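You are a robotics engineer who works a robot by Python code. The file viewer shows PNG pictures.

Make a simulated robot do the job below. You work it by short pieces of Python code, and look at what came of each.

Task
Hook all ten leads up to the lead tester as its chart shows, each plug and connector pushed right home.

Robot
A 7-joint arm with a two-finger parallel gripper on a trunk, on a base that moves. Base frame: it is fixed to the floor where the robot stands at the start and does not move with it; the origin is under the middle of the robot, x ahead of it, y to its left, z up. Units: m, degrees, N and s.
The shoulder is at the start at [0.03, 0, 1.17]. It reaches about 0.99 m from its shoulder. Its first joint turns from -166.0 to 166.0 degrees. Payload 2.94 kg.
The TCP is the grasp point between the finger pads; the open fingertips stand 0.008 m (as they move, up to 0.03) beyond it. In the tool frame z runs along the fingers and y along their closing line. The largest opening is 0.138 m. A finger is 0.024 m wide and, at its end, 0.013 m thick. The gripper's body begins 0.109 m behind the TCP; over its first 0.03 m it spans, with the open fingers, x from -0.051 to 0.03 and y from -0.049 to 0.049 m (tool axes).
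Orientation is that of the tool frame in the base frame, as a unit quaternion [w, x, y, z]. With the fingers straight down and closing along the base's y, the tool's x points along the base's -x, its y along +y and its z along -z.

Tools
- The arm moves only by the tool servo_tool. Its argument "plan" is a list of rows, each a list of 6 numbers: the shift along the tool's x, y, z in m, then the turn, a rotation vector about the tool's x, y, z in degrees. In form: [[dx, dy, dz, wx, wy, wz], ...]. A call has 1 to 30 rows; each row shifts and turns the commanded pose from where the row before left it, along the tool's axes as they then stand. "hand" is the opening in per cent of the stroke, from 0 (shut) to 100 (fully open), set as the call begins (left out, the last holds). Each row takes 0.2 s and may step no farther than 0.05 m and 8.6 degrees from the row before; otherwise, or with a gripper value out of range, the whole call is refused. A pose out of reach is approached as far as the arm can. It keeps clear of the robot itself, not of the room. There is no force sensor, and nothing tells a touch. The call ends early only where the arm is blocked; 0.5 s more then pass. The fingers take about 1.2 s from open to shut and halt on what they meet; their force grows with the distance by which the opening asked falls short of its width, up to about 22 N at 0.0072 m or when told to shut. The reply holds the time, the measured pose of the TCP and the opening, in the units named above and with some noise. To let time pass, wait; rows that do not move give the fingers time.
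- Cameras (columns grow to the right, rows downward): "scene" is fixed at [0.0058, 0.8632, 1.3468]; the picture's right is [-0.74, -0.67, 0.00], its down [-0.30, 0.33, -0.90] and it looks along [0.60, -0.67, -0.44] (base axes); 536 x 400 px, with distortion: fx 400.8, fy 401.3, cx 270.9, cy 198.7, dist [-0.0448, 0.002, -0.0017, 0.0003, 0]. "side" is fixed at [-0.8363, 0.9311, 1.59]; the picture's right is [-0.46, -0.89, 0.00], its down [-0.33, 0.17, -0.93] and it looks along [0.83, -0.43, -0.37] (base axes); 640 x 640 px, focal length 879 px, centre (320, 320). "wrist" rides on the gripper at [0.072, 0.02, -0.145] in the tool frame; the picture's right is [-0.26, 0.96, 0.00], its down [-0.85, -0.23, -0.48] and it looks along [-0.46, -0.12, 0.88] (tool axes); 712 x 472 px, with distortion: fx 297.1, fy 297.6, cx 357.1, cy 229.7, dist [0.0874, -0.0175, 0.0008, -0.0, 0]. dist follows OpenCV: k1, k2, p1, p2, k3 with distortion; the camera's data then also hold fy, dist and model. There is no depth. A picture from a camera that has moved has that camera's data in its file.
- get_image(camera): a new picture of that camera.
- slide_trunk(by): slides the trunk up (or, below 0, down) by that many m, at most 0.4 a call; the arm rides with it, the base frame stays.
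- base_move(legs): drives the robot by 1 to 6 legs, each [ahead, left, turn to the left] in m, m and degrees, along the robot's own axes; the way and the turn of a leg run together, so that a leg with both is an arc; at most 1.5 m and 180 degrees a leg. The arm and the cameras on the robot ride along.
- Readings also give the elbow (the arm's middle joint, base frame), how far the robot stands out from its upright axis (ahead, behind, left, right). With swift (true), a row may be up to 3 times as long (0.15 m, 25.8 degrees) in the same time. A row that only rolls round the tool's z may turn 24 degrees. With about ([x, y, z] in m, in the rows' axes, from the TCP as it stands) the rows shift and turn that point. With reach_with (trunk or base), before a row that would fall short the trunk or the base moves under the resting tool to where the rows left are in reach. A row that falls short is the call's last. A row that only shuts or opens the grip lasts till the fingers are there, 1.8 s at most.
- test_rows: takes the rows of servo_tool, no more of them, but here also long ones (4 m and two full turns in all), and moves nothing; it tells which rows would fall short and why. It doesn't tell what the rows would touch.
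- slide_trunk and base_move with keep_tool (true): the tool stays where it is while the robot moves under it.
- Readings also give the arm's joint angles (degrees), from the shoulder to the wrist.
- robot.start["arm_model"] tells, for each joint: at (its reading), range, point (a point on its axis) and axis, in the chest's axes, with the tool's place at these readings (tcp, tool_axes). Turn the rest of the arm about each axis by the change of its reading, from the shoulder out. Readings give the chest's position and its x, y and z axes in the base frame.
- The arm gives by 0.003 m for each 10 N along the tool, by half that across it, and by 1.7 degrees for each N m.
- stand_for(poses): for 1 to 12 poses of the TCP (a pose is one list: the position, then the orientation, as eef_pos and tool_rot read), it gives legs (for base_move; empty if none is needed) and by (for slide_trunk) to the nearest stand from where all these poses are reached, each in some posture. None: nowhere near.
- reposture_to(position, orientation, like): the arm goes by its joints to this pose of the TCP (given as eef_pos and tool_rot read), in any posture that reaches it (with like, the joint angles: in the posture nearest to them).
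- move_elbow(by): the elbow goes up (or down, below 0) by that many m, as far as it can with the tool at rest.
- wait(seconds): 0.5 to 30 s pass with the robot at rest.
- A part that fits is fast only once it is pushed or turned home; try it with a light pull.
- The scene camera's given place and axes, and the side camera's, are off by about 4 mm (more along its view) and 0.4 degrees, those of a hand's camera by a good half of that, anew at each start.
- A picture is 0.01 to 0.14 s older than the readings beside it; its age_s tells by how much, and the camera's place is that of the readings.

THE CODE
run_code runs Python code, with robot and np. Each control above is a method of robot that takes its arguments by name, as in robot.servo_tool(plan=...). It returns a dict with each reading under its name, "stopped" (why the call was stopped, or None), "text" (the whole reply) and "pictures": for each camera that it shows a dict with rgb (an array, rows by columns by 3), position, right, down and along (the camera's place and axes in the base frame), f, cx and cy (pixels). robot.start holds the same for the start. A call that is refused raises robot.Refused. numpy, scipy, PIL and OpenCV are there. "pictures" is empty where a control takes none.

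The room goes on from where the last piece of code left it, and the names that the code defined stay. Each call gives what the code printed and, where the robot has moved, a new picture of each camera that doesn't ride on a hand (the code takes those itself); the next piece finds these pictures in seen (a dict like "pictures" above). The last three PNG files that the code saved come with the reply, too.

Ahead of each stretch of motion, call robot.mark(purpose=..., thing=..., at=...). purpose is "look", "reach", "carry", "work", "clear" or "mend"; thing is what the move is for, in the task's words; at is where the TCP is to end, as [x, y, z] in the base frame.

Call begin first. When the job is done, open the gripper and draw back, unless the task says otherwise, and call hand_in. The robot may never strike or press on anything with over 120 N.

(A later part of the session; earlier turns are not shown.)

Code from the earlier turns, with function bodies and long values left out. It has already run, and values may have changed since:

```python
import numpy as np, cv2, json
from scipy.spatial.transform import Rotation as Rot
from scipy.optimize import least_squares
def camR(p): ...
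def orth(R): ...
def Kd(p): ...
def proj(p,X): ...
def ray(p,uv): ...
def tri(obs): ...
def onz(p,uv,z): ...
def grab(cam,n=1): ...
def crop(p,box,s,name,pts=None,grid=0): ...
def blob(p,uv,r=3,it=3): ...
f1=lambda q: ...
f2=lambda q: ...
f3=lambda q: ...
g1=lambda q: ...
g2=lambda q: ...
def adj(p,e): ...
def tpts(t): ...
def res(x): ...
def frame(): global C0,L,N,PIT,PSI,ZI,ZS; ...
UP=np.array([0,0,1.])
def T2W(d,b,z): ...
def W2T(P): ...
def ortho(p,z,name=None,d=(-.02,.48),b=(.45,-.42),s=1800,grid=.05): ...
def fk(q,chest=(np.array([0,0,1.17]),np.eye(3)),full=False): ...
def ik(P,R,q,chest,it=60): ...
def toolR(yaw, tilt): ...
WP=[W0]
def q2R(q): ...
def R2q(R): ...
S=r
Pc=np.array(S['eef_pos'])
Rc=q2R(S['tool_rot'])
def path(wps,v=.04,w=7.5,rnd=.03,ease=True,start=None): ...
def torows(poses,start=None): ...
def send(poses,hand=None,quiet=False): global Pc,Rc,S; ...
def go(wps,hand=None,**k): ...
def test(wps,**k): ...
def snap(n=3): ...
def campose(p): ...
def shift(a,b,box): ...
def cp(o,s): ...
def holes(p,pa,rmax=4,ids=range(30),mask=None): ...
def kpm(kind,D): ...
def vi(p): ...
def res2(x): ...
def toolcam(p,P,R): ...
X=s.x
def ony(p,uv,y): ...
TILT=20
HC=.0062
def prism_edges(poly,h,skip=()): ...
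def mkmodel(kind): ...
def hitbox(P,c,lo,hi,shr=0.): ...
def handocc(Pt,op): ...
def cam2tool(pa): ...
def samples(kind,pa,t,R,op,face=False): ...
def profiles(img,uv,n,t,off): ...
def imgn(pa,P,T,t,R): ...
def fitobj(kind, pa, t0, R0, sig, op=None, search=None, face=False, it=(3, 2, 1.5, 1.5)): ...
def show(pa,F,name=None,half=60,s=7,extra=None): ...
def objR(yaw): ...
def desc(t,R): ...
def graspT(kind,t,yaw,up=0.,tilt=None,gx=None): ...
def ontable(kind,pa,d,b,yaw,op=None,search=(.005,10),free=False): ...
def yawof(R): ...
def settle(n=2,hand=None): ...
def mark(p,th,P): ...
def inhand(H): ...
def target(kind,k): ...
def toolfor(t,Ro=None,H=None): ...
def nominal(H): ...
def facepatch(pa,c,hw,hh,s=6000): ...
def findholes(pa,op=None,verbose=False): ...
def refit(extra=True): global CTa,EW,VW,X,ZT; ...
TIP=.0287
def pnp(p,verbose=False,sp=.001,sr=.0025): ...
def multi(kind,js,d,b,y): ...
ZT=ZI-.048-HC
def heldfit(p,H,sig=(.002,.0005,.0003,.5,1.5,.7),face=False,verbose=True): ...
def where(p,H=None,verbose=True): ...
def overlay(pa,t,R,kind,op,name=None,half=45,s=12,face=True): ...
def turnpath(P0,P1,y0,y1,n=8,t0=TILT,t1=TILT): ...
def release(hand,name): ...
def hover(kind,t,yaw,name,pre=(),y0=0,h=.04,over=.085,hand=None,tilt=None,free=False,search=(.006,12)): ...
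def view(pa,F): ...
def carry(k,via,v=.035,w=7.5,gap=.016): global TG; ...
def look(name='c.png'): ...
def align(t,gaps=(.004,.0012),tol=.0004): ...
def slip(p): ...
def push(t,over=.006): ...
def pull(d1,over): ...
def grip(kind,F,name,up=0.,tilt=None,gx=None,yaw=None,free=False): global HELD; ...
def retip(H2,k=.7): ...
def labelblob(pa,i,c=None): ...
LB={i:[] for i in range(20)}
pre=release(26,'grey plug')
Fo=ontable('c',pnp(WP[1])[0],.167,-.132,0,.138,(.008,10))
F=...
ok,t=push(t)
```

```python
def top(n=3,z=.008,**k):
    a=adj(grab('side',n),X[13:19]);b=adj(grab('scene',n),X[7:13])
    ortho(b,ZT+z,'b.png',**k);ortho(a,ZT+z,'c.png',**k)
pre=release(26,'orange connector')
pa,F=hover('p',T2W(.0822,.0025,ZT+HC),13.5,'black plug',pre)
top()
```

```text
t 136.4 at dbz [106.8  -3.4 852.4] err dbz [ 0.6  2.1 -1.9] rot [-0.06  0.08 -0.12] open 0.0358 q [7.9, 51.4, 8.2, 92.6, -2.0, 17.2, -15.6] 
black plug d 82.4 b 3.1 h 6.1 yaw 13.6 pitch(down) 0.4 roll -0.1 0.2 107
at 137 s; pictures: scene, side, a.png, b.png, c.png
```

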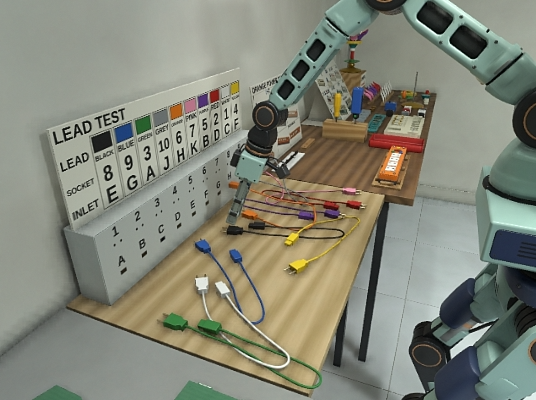

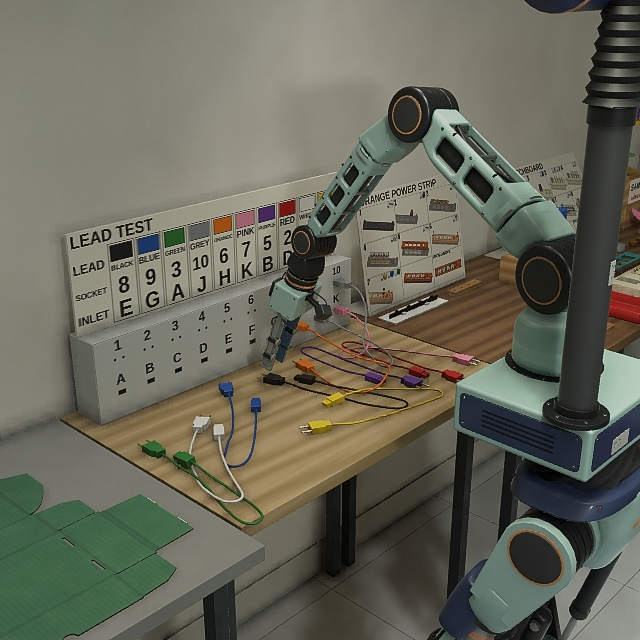

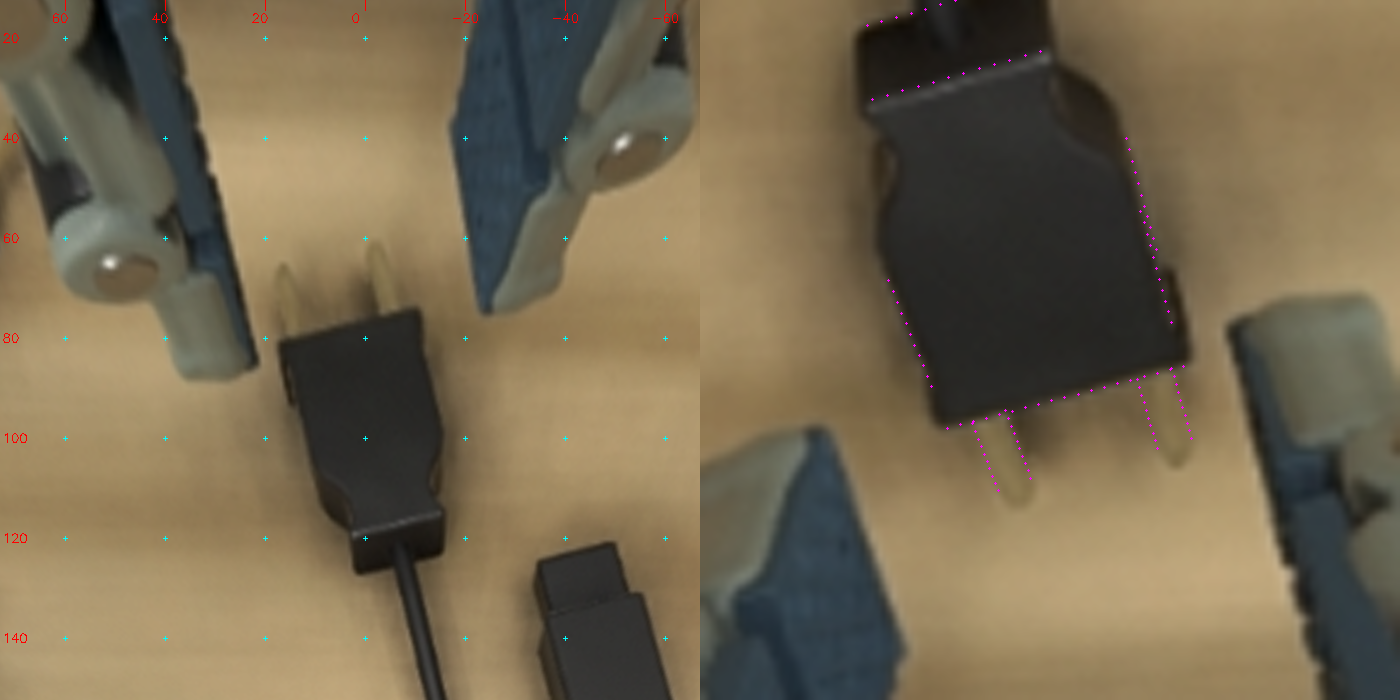

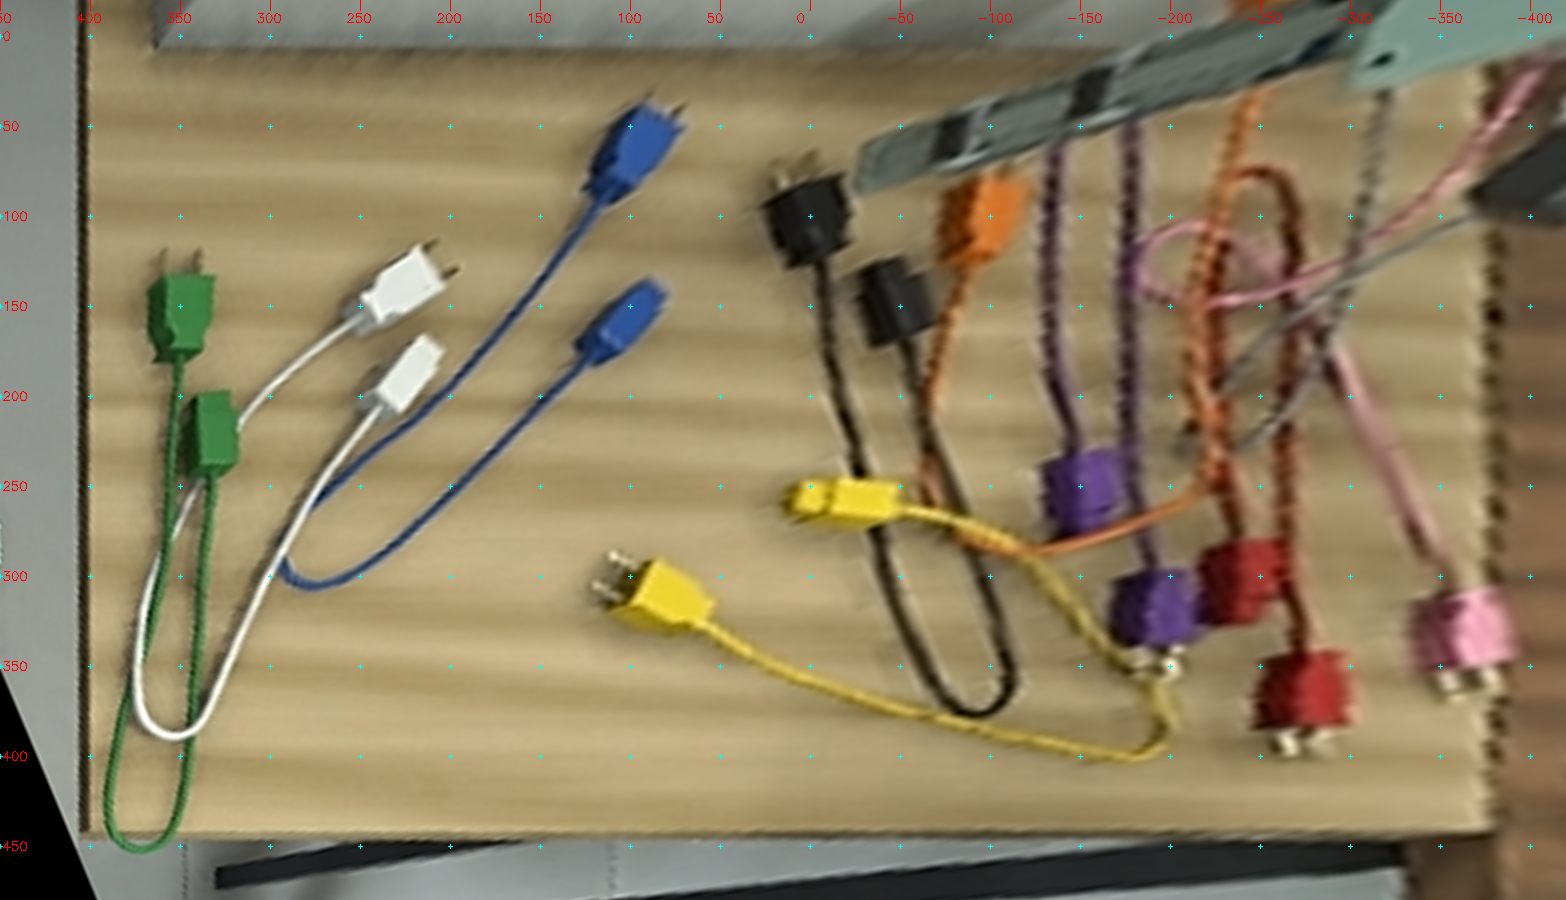

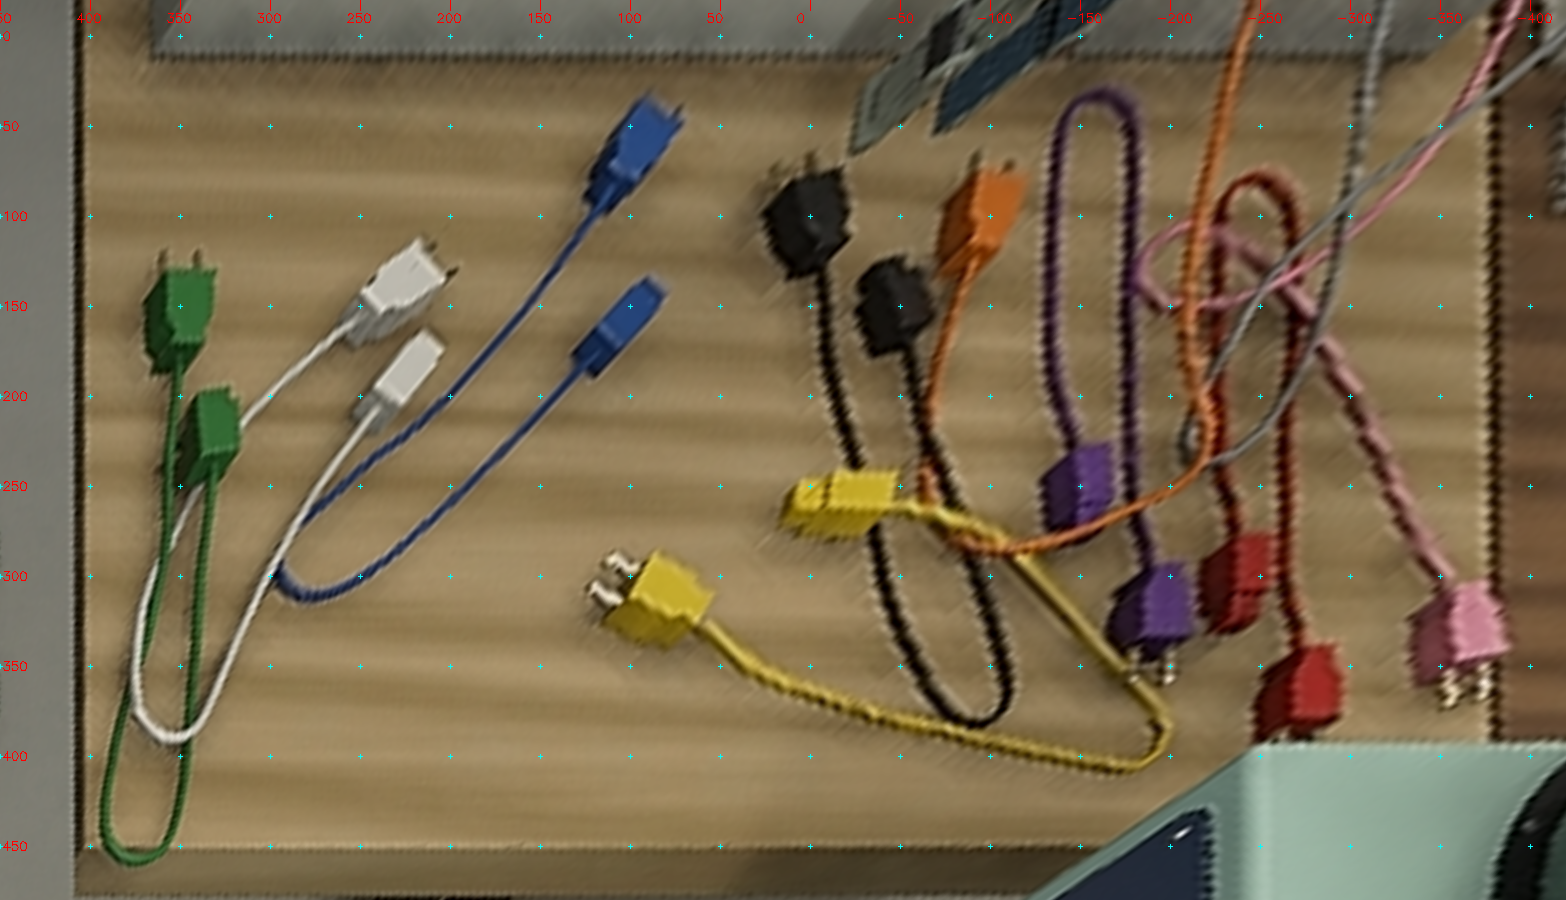

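```python
def ready(k,via,**kw):
    op=S['opening'];lo,hi=(.019,.0215) if HELD['kind']=='c' else (.026,.029)
    assert lo<op<hi,'odd opening'
    pa,t,R=carry(k,via,gap=.010,**kw)
    pa2,F,H2=heldfit(WP[-1],HELD,(.002,.0007,.0002,.5,1.5,1.))
    return pa,t,R,H2
pa,F2=grip('p',F,'black plug')
pa,t,R,H2=ready(7,[(Pc+UP*.06+N*.01,Rc),(T2W(.10,-.08,.94),toolR(5,TILT))],v=.03)
```

```text
hover err [-0.0976  0.4753 -1.3906] 7
t 138.5 at dbz [107.   -3.2 813.2] err dbz [ 1.9  1.9 -0.3] rot [-0.02  0.07  0.23] open 0.0278 q [8.1, 56.0, 8.3, 91.4, -2.4, 13.9, -16.3] 
pnp [1 2 4] [0.4 0.5 0.4 0.5 0.8 1.2] res 0.014
z cam/eef/cmd [-0.8 -0.3  0. ] free-height fit [ 0.39 -0.09 -0.44  0.02  0.04  0.09]
gripped d 82.6 b 3.6 h 6.1 yaw 13.8 pitch(down) 0.3 roll 0.0 0.13 71 in hand: fwd 16.74 left 0.52 up 0.95 yaw -0.0 pitch(down) 0.3 roll 0.0
t 141.2 at dbz [  55.6 -170.5  930.6] err dbz [-0.   0.1 -0.5] rot [-0.33 -0.03  0.19] open 0.0278 q [19.4, 52.2, 6.3, 74.0, 0.6, 34.7, -17.2] 
pnp [ 4  5  6 19 20 21 22 23 25] [ 0.2 -1.   1.1 -0.7  0.9  0.2] res 0.04
  held at d 28.9 b -170.6 h 123.1 yaw 0.2 pitch(down) 0.1 roll -0.3 | tool-cmd [-0.2 -0.6 -1.1]
  off target: out 28.9 left -0.6 up -1.2
pnp [ 4  5  6 19 20 21 22 23 25] [ 0.2 -1.   1.1 -0.7  0.9  0.2] res 0.04
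d 29.0 b -170.6 h 123.1 yaw 0.3 pitch(down) 0.5 roll -0.3 0.1 76 | in hand: fwd 16.61 left 0.54 up 0.93 yaw 0.1 pitch(down) 0.4 roll -0.0
at 142 s; pictures: scene, side, b.png, c.png
```

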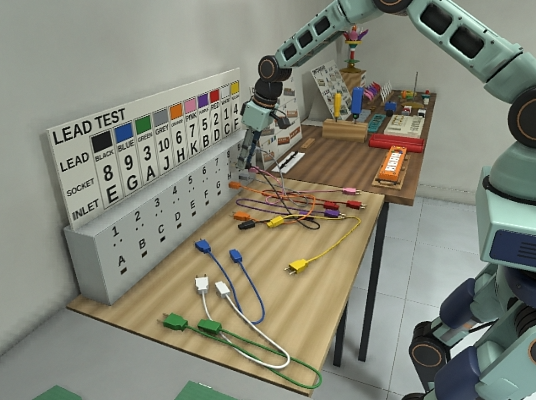

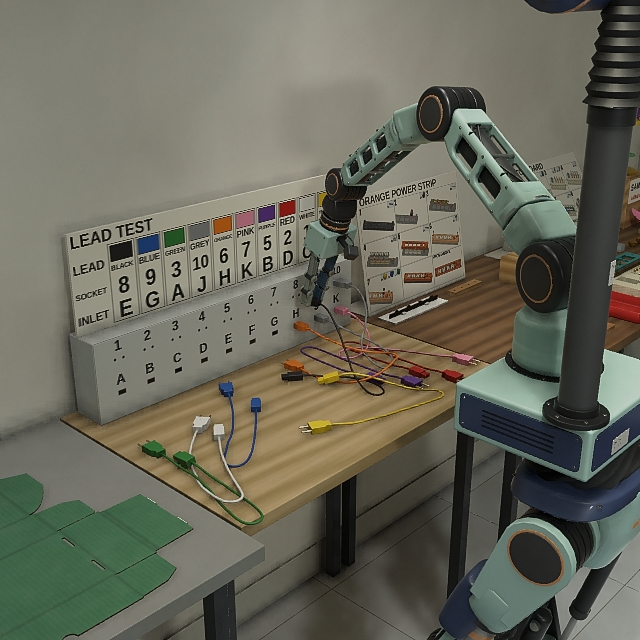

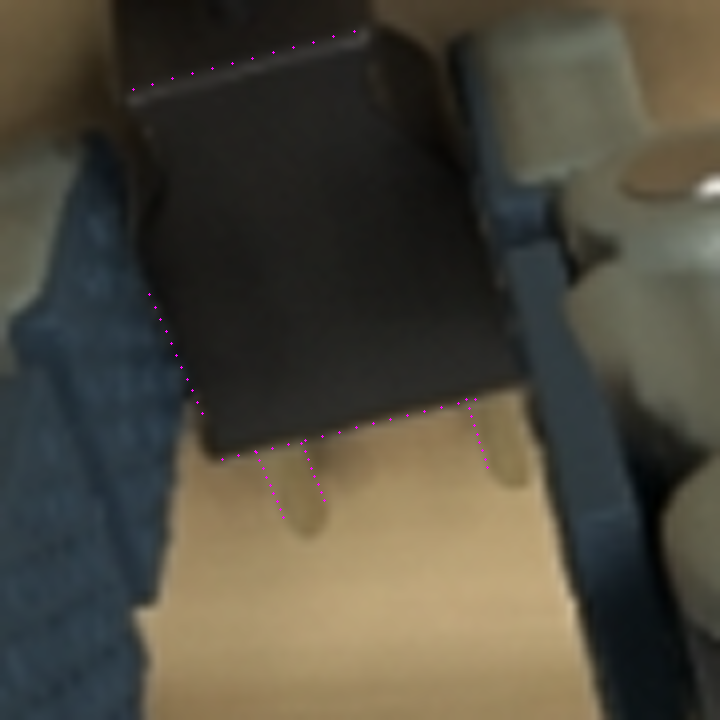

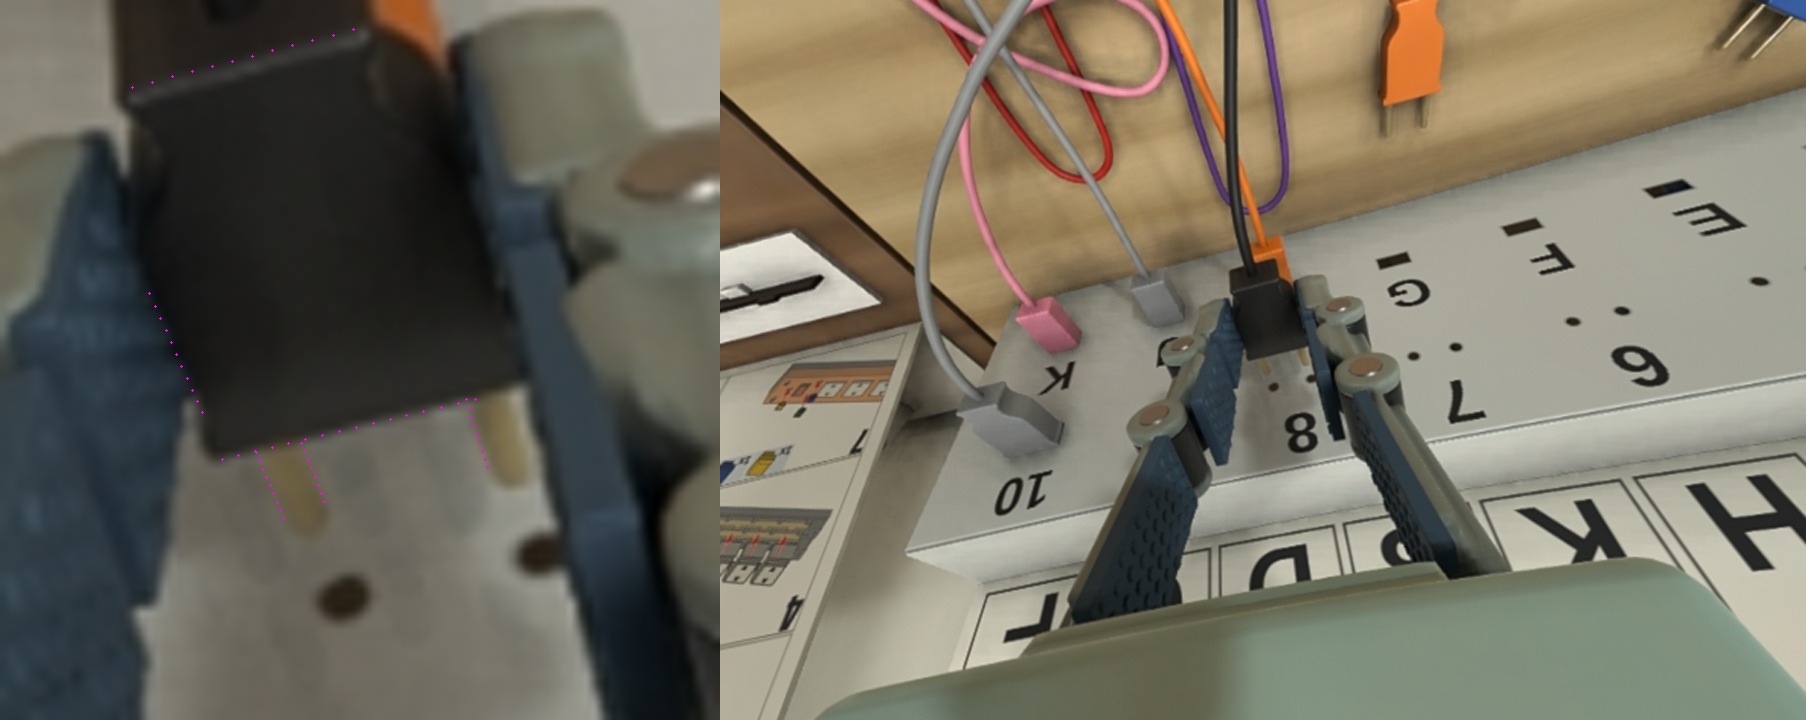

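```python
def finish(H2=None):
    if H2 is not None and HELD['kind']=='p':retip(H2)
    pa,t,R=where(WP[-1],verbose=False)
    pa,t,R=align(t,gaps=(.003,.001),tol=.0005)
    return push(t)
ok,t=finish(H2)
top()
```

```text
in hand: fwd 16.61 left 0.57 up 0.95 yaw 0.0 pitch(down) 0.0 roll 0.0
pnp [ 4  5  6 20 21 22 23] [-0.2 -0.1  0.  -0.4 -0.9 -0.4] res 0.02
  held at d 22.2 b -171.3 h 124.9 yaw 0.1 pitch(down) 0.1 roll -0.3 | tool-cmd [ 0.1 -1.8 -0.5]
  off target: out 22.2 left -1.3 up 0.7
pnp [ 4  5  6 20 21 22 23] [ 0.4  0.2 -0.2 -1.2  0.7 -1. ] res 0.019
  held at d 20.5 b -170.3 h 124.2 yaw 0.1 pitch(down) 0.1 roll -0.3 | tool-cmd [ 0.6 -2.2 -0.5]
  off target: out 20.5 left -0.3 up -0.0
pnp [ 4  5  6 20 21 22 23 27] [ 0.3  0.5 -0.3 -0.1  1.7  0.5] res 0.043
  held at d 14.1 b -169.8 h 124.1 yaw -0.0 pitch(down) 0.0 roll -0.3 | tool-cmd [ 0.7 -1.9 -0.7]
  off target: out 14.1 left 0.2 up -0.2
  slip px [ 0.08 -0.14]
pnp [ 4  5  6 20 21 22 23 26 27] [ 0.3  0.6 -0.6 -2.4  1.8 -0.8] res 0.049
  held at d 0.1 b -169.7 h 124.1 yaw -0.1 pitch(down) 0.6 roll -0.2 | tool-cmd [ 6.5 -1.8 -0.4]
  off target: out 0.1 left 0.3 up -0.2
  slip px [ 0.04 -0.35] lag 6.1
pnp [ 4  5  6 20 21 22 23 26 27] [-1.  -0.3  0.3 -1.3  1.5 -2.2] res 0.053
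  held at d 0.1 b -169.7 h 124.0 yaw -0.1 pitch(down) 0.1 roll -0.3 | tool-cmd [-1.2 -1.8 -0.7]
  off target: out 0.1 left 0.3 up -0.2
  pull: moved -0.02 slip [-0.06 -0.31]
HOLDS
at 147 s; pictures: scene, side, b.png, c.png
```

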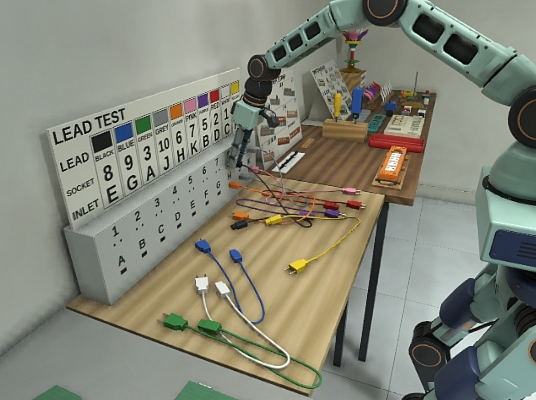

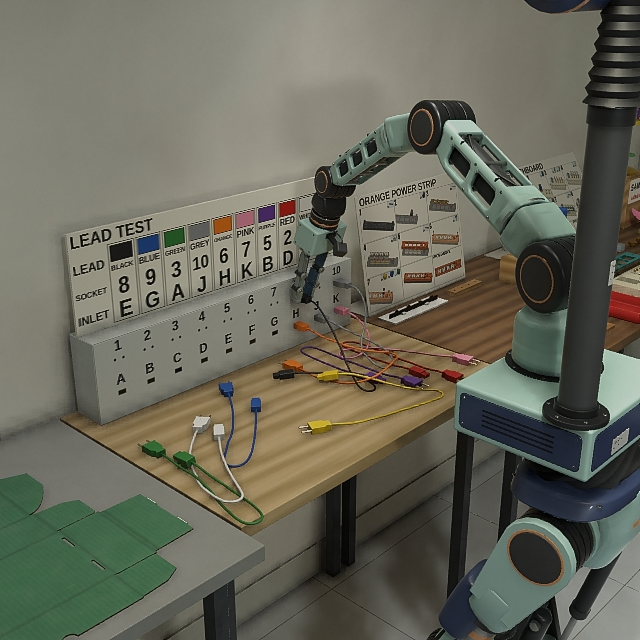

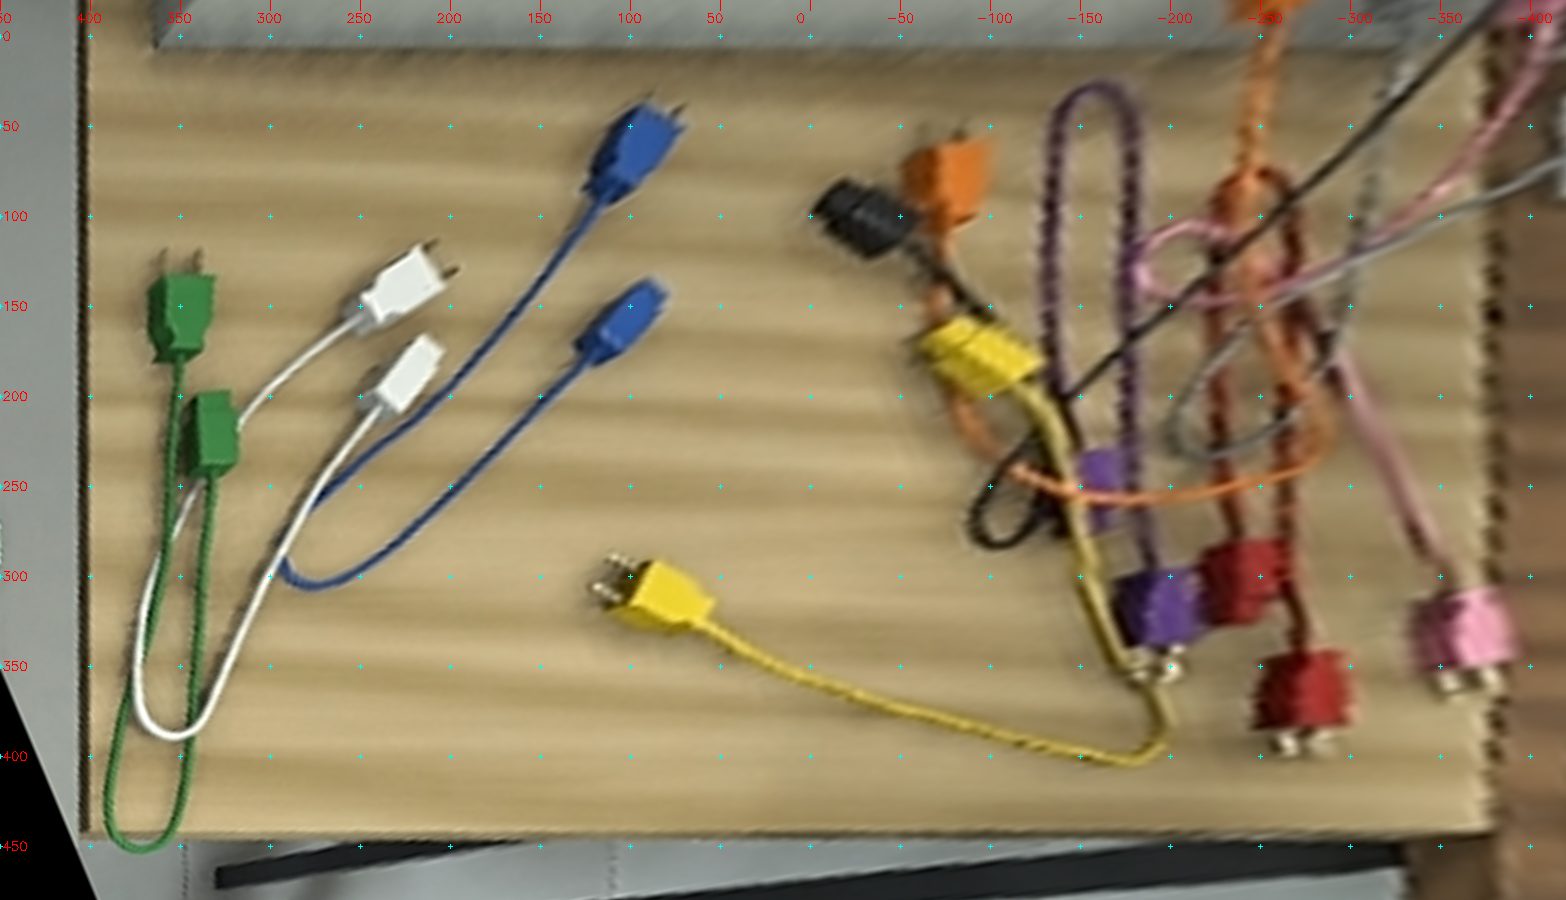

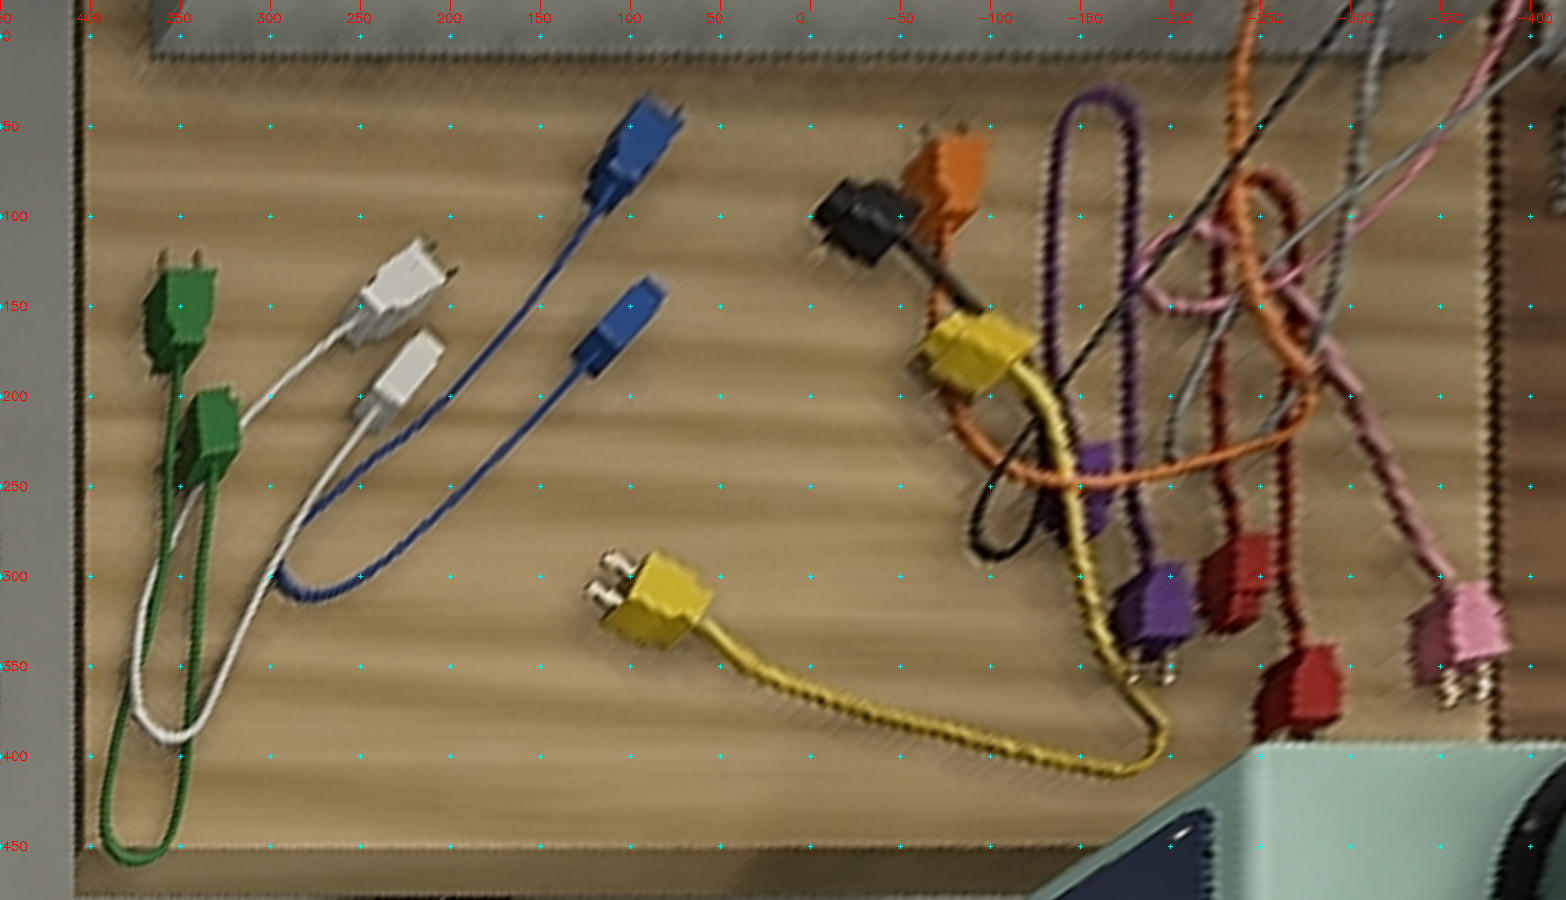

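```python
pre=release(26,'black plug')
pa,F=hover('c',T2W(.094,-.018,ZT+HC),48,'black connector',pre,hand=20,free=True,search=(.009,14))
crop(pa,(0,0,712,472),2,'b.png')
```

```text
t 150.6 at dbz [111.6 -37.6 852.4] err dbz [-0.5  3.4 -1. ] rot [0.15 0.2  0.18] open 0.0275 q [26.3, 57.8, 24.9, 84.1, -6.1, 31.4, -57.6] 
black connector d 93.6 b -23.4 h 6.2 yaw 51.7 pitch(down) 5.0 roll -1.0 0.22 144
at 151 s; pictures: scene, side, a.png, b.png
```

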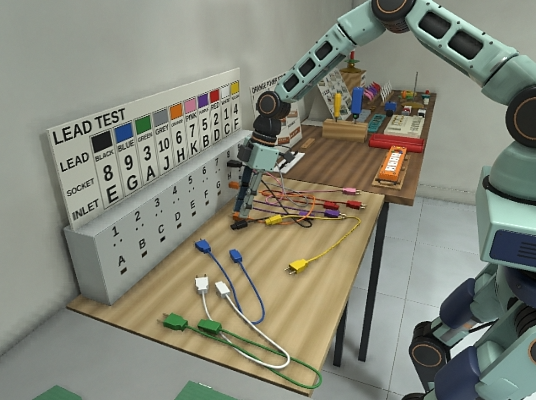

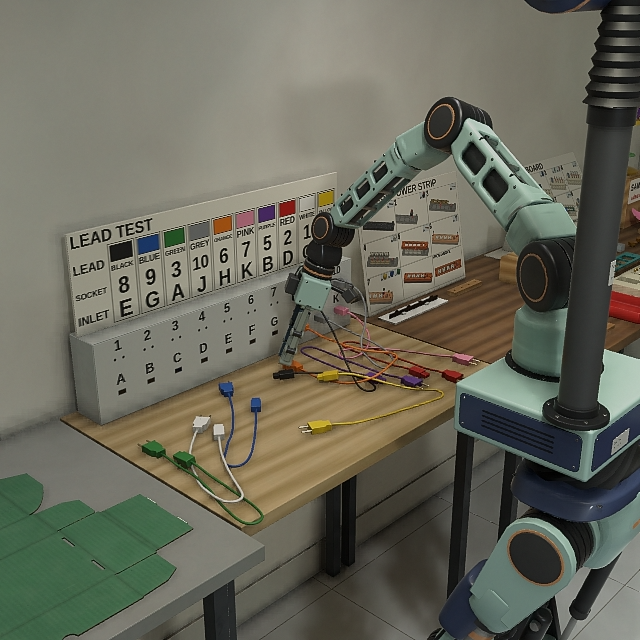

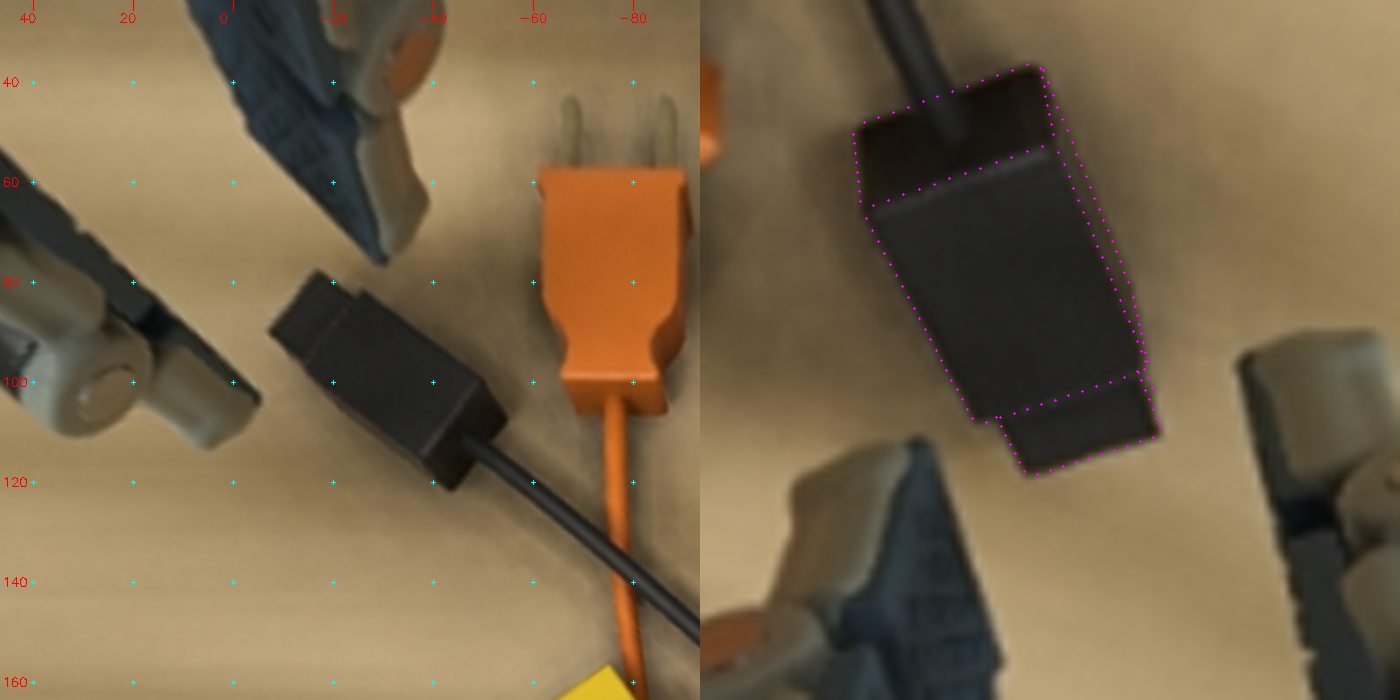

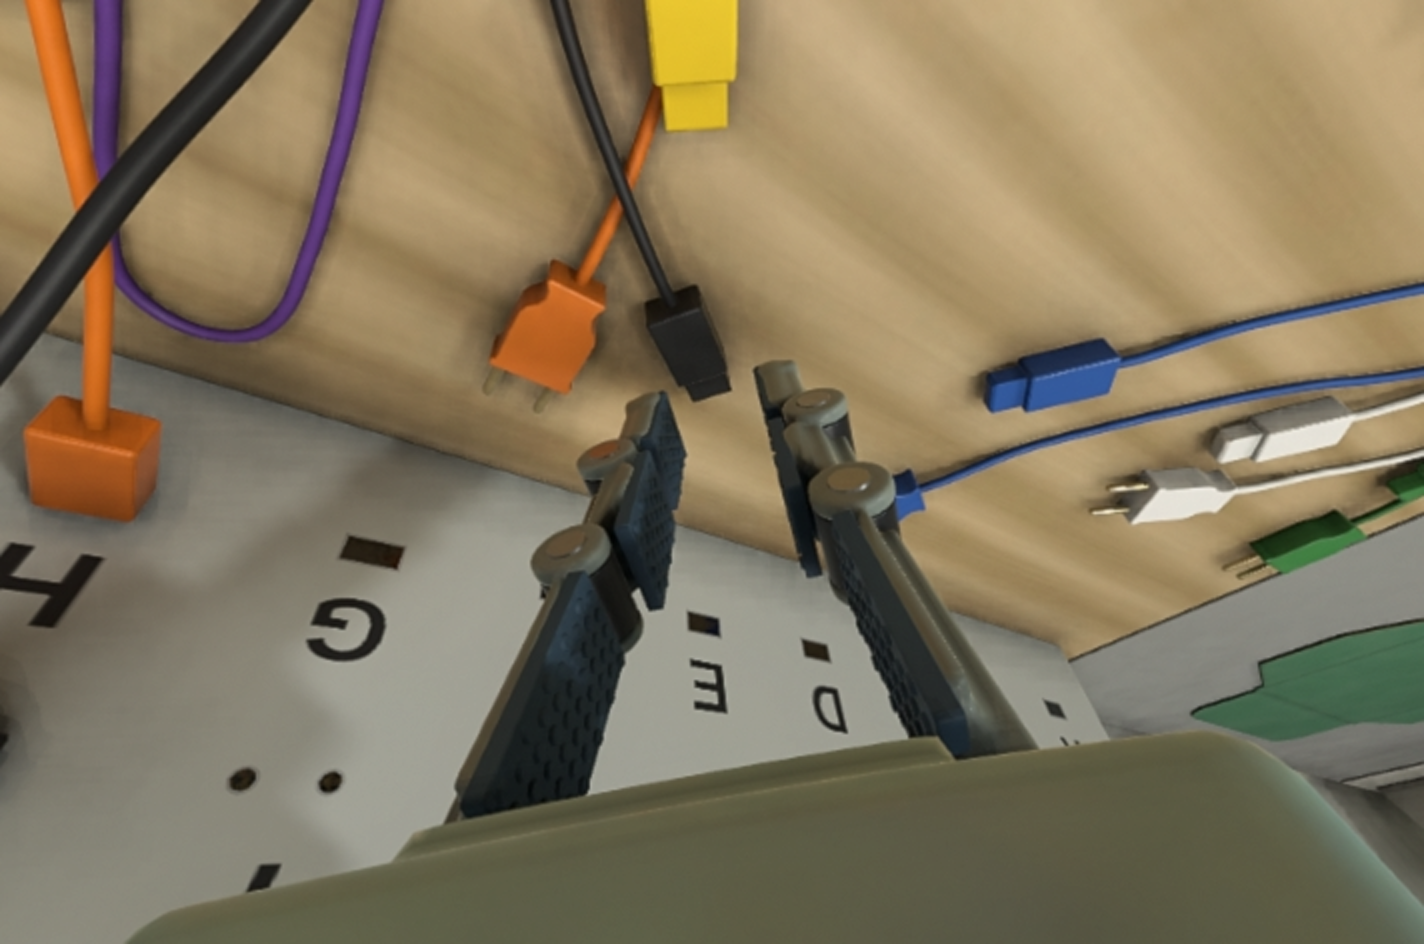

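```python
def joint(kind,views,t0,R0,sig,rounds=2):
    sg=np.r_[sig[:3],np.radians(sig[3:])];x=np.zeros(6);pose=lambda x:(t0+R0@x[:3],R0@Rot.from_rotvec(x[3:]).as_matrix())
    for r in range(rounds):
        t,R=pose(x);Fs=[(pa,fitobj(kind,pa,t,R,[.002,.002,.001,2,2,2],op,it=(2,1.5))) for pa,op in views]
        def f(x):
            t,R=pose(x);return np.concatenate([((proj(pa,F['P'][F['w']>.15]@R.T+t)-F['tg'])*F['nrm'][F['w']>.15]).sum(1)*F['w'][F['w']>.15]/.5 for pa,F in Fs]+[x/sg])
        x=least_squares(f,x,loss='soft_l1',x_scale=sg).x
    t,R=pose(x);return dict(t=t,R=R)
def graspO(kind,t,R,up=0.,gx=None,tilt=None):
    tilt=TILT if tilt is None else tilt
    gx=gx or (.0165 if kind=='c' else .0155);Rrel=objR(0).T@toolR(0,tilt);RG=R@Rrel
    tip=t+R@[-gx,0,-HC+.001+.012*np.sin(np.radians(tilt))+up]
    low=min((tip+RG@[sx*.012,sy*.024,0])[2] for sx in(1,-1) for sy in(1,-1))
    if low<ZT+.0008: tip=tip+R[:,2]*(ZT+.0008-low)/R[2,2]
    return tip-RG[:,2]*TIP,RG
def grip2(kind,pah,F,name,up=0.,gx=None,roll=False):
    global HELD
    e=Rot.from_matrix(objR(0).T@F['R']).as_euler('ZYX');Ro=objR(0)@Rot.from_euler('ZYX',[e[0],e[1],e[2] if roll else 0]).as_matrix()
    G,RG=graspO(kind,F['t'],Ro,up,gx);ph=WP[-1];er=cam2tool(pah)[0]-ph['Pc'];G=G-.6*er;oph=S['opening']
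    mark('reach',name,G)
    send(path([(G+Ro[:,2]*.015,RG),(G,RG)],v=.02,rnd=.005),quiet=True);settle(1)
    w=snap(2);pa,n=pnp(w,True)
    J=joint(kind,[(pah,oph),(pa,S['opening'])],F['t'],F['R'],[.003,.003,.002,4,4,3]);print('two views',desc(J['t'],J['R']))
    send([(Pc,Rc)],hand=0)
    w=snap(2);pa,n=pnp(w,True);pt,Rt=cam2tool(pa)
    yv=Rt[:,1];xv=J['R'][:,0]-yv*(J['R'][:,0]@yv);xv/=np.linalg.norm(xv);R1=np.c_[xv,yv,np.cross(xv,yv)]
    t1=J['t']-yv*((J['t']-pt)@yv-.0004)
    F2=fitobj(kind,pa,t1,R1,[.002,.0007,.0004,.3,1,.7],S['opening'],(.0016,0))
    HELD=dict(kind=kind,name=name,t=Rt.T@(F2['t']-pt),R=Rt.T@F2['R'],op=S['opening'],tilt=TILT,pic=w)
    print('gripped',desc(F2['t'],F2['R']),F2['rms'],F2['n'],inhand(HELD))
    Rn=nominal(HELD)['R'];pit=Rot.from_matrix(Rn.T@HELD['R']).as_euler('ZYX')[1];HELD['R']=Rn@Rot.from_euler('y',pit).as_matrix()
    show(pa,F2,'b.png',half=45,s=8)
    return pa,F2
pa,F2=grip2('c',pa,F,'black connector')
```

```text
pnp [4 6] [ 0.1 -0.4 -0.5  0.1 -0.3 -0.4] res 0.002
two views d 93.4 b -23.3 h 6.2 yaw 51.7 pitch(down) 4.9 roll -1.2
t 152.9 at dbz [108.9 -43.7 815.2] err dbz [ 1.6  1.2 -1.3] rot [-0.02  0.08  0.14] open 0.0199 q [22.2, 62.7, 21.3, 77.9, -9.2, 35.0, -57.8] 
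pnp [4 6] [ 0.1 -0.4 -0.4  0.1 -0.3 -0.5] res 0.002
gripped d 94.0 b -22.3 h 6.0 yaw 51.8 pitch(down) 4.9 roll 0.1 0.19 76 in hand: fwd 17.22 left 0.69 up 1.28 yaw -0.0 pitch(down) -0.1 roll -0.1
at 153 s; pictures: scene, side, b.png
```

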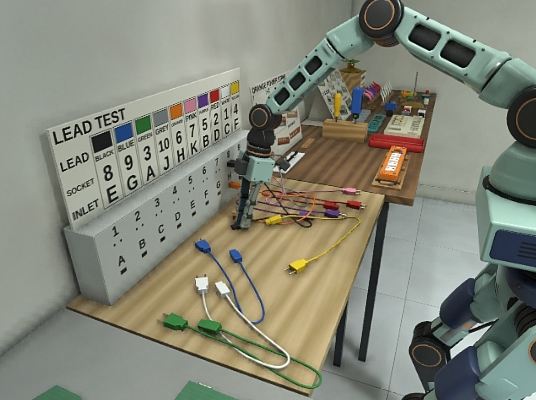

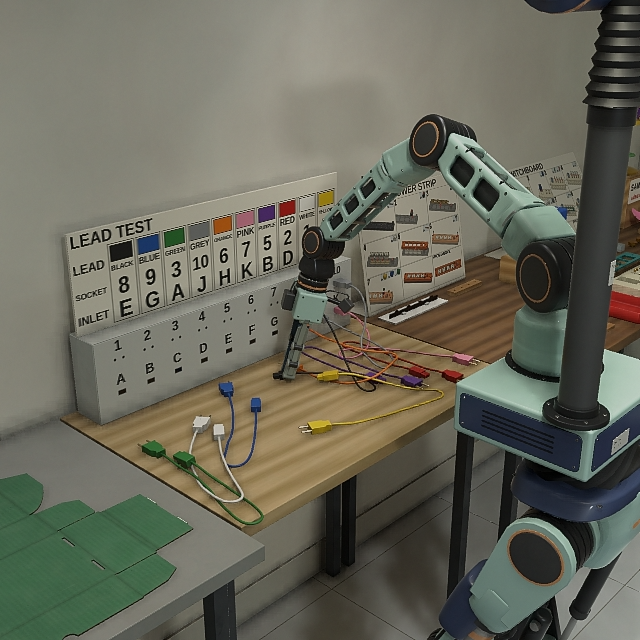

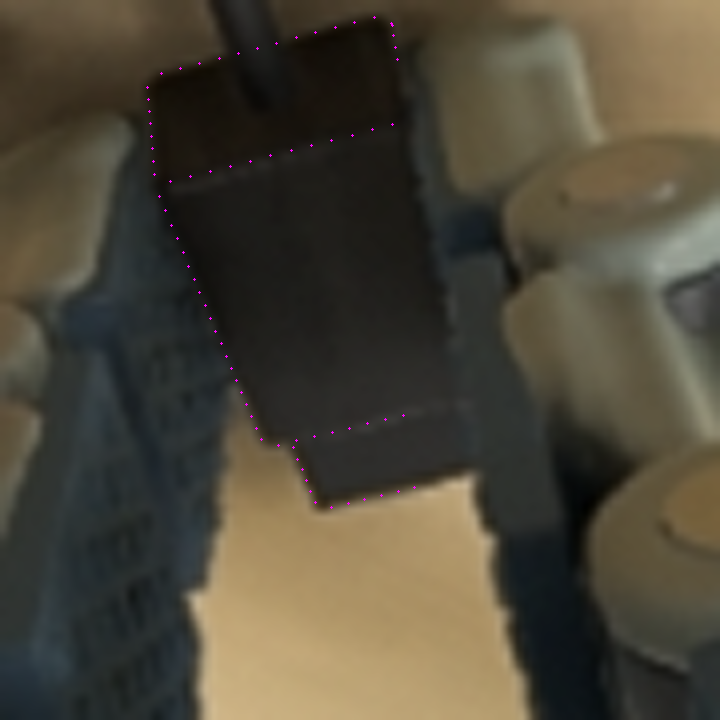

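```python
pa,t,R,H2=ready(4,[(Pc+UP*.04+L*.01,Rc)],v=.03)
```

```text
t 155.6 at dbz [ 50.2  33.3 860.2] err dbz [ 0.1 -0.7 -1.6] rot [-0.18 -0.12  0.21] open 0.0206 q [-6.6, 57.1, -4.7, 77.8, 5.1, 25.5, 0.2] 
pnp [ 2  3  6 15 16 17 18 19 22 23] [-0.6 -0.3 -1.   0.7 -1.9  0.8] res 0.028
  held at d 22.4 b 32.5 h 52.2 yaw 0.2 pitch(down) 0.1 roll -0.2 | tool-cmd [-0.9 -1.5 -2. ]
  off target: out 22.4 left -1.5 up -2.0
pnp [ 2  3  6 15 16 17 18 19 22 23] [-0.6 -0.3 -1.   0.7 -1.9  0.8] res 0.028
d 22.2 b 32.5 h 52.2 yaw 0.3 pitch(down) 1.7 roll -0.4 0.18 75 | in hand: fwd 17.41 left 0.76 up 1.30 yaw 0.1 pitch(down) 1.5 roll -0.2
at 156 s; pictures: scene, side, c.png
```

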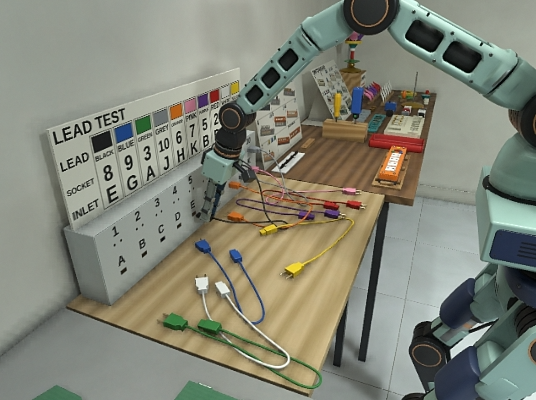

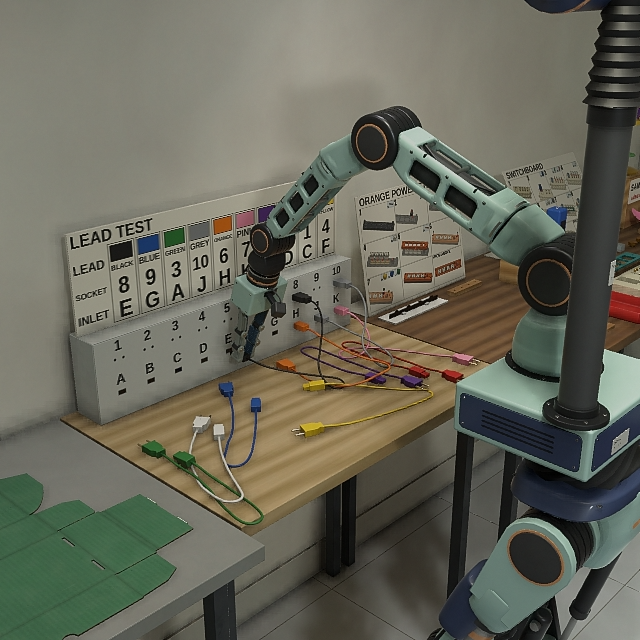

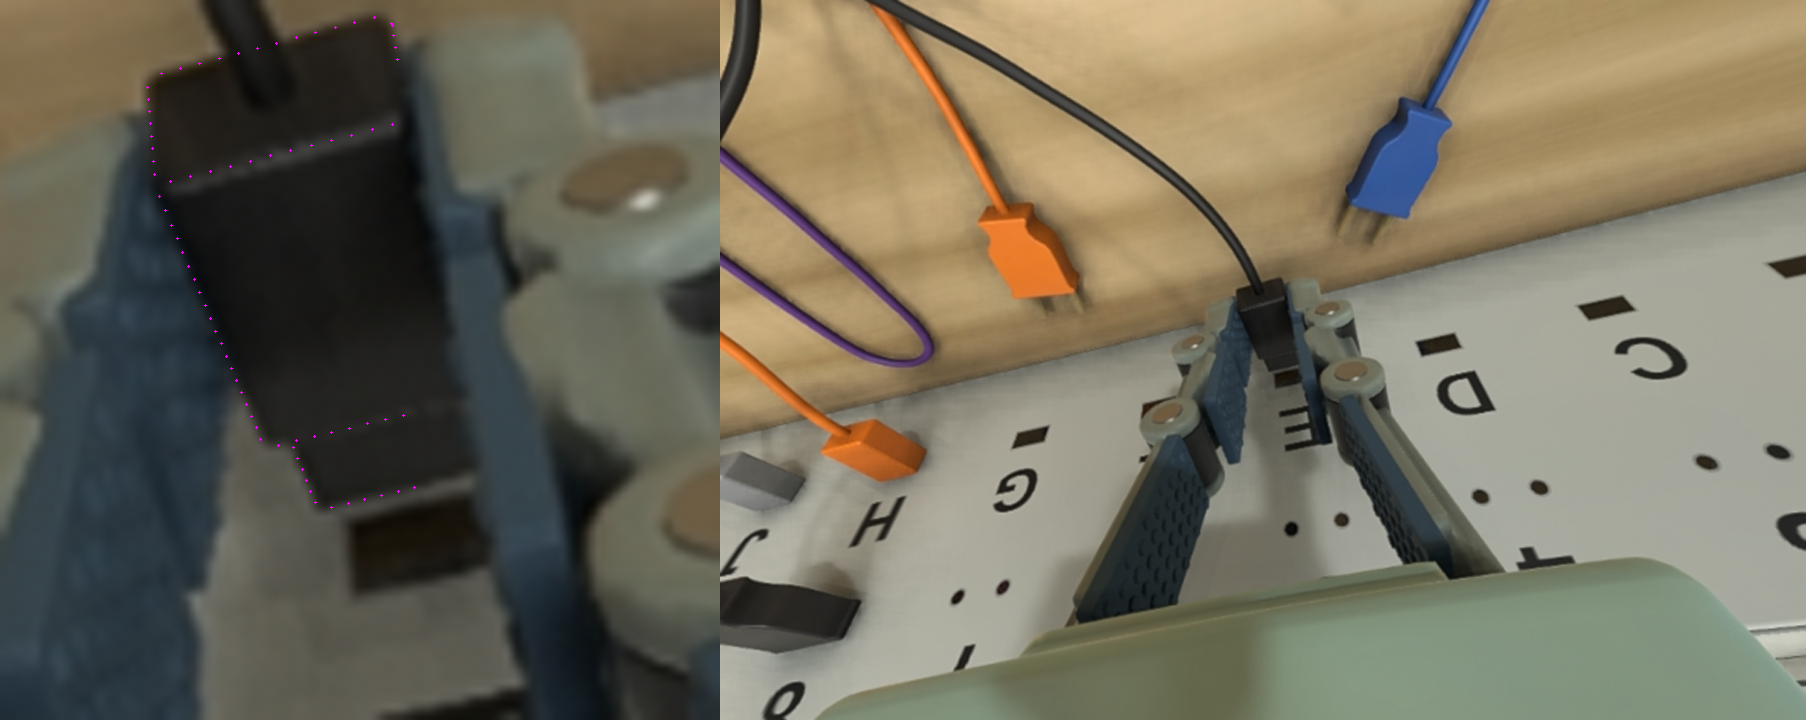

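```python
ok,t=finish(H2)
top()
```

```text
pnp [ 2  3  6 15 16 17 18 19 22 23] [-0.2 -1.  -0.4  0.8  1.  -0.6] res 0.029
  held at d 16.6 b 33.9 h 54.0 yaw 0.2 pitch(down) 0.1 roll -0.2 | tool-cmd [-0.5 -1.7 -2.1]
  off target: out 16.6 left -0.1 up -0.2
pnp [ 2  3  5  6 15 16 17 18 19 22 23] [-0.1  1.   0.4 -1.5 -0.6  2. ] res 0.049
  held at d 9.6 b 34.1 h 54.0 yaw 0.1 pitch(down) 0.3 roll -0.3 | tool-cmd [ 0.8 -1.5 -2.2]
  off target: out 9.6 left 0.1 up -0.2
  slip px [ 0.06 -0.05]
pnp [ 2  3  5  6 15 16 17 18 19 21 22 23] [-1.3  0.8 -0.1  0.1  0.7 -1.4] res 0.037
  held at d 0.2 b 34.2 h 54.1 yaw 0.1 pitch(down) 0.8 roll -0.4 | tool-cmd [ 5.4 -1.3 -1.9]
  off target: out 0.2 left 0.2 up -0.1
  slip px [ 0.11 -0.09] lag 6.2
pnp [ 2  3  5  6 15 16 17 18 19 21 22 23] [-0.4  0.8 -0.4 -0.9  1.6 -0.3] res 0.056
  held at d 0.2 b 34.2 h 54.0 yaw 0.1 pitch(down) -0.1 roll -0.3 | tool-cmd [-2.2 -1.3 -2.4]
  off target: out 0.2 left 0.2 up -0.2
  pull: moved -0.05 slip [ 0.14 -0.06]
HOLDS
at 160 s; pictures: scene, side, b.png, c.png
```

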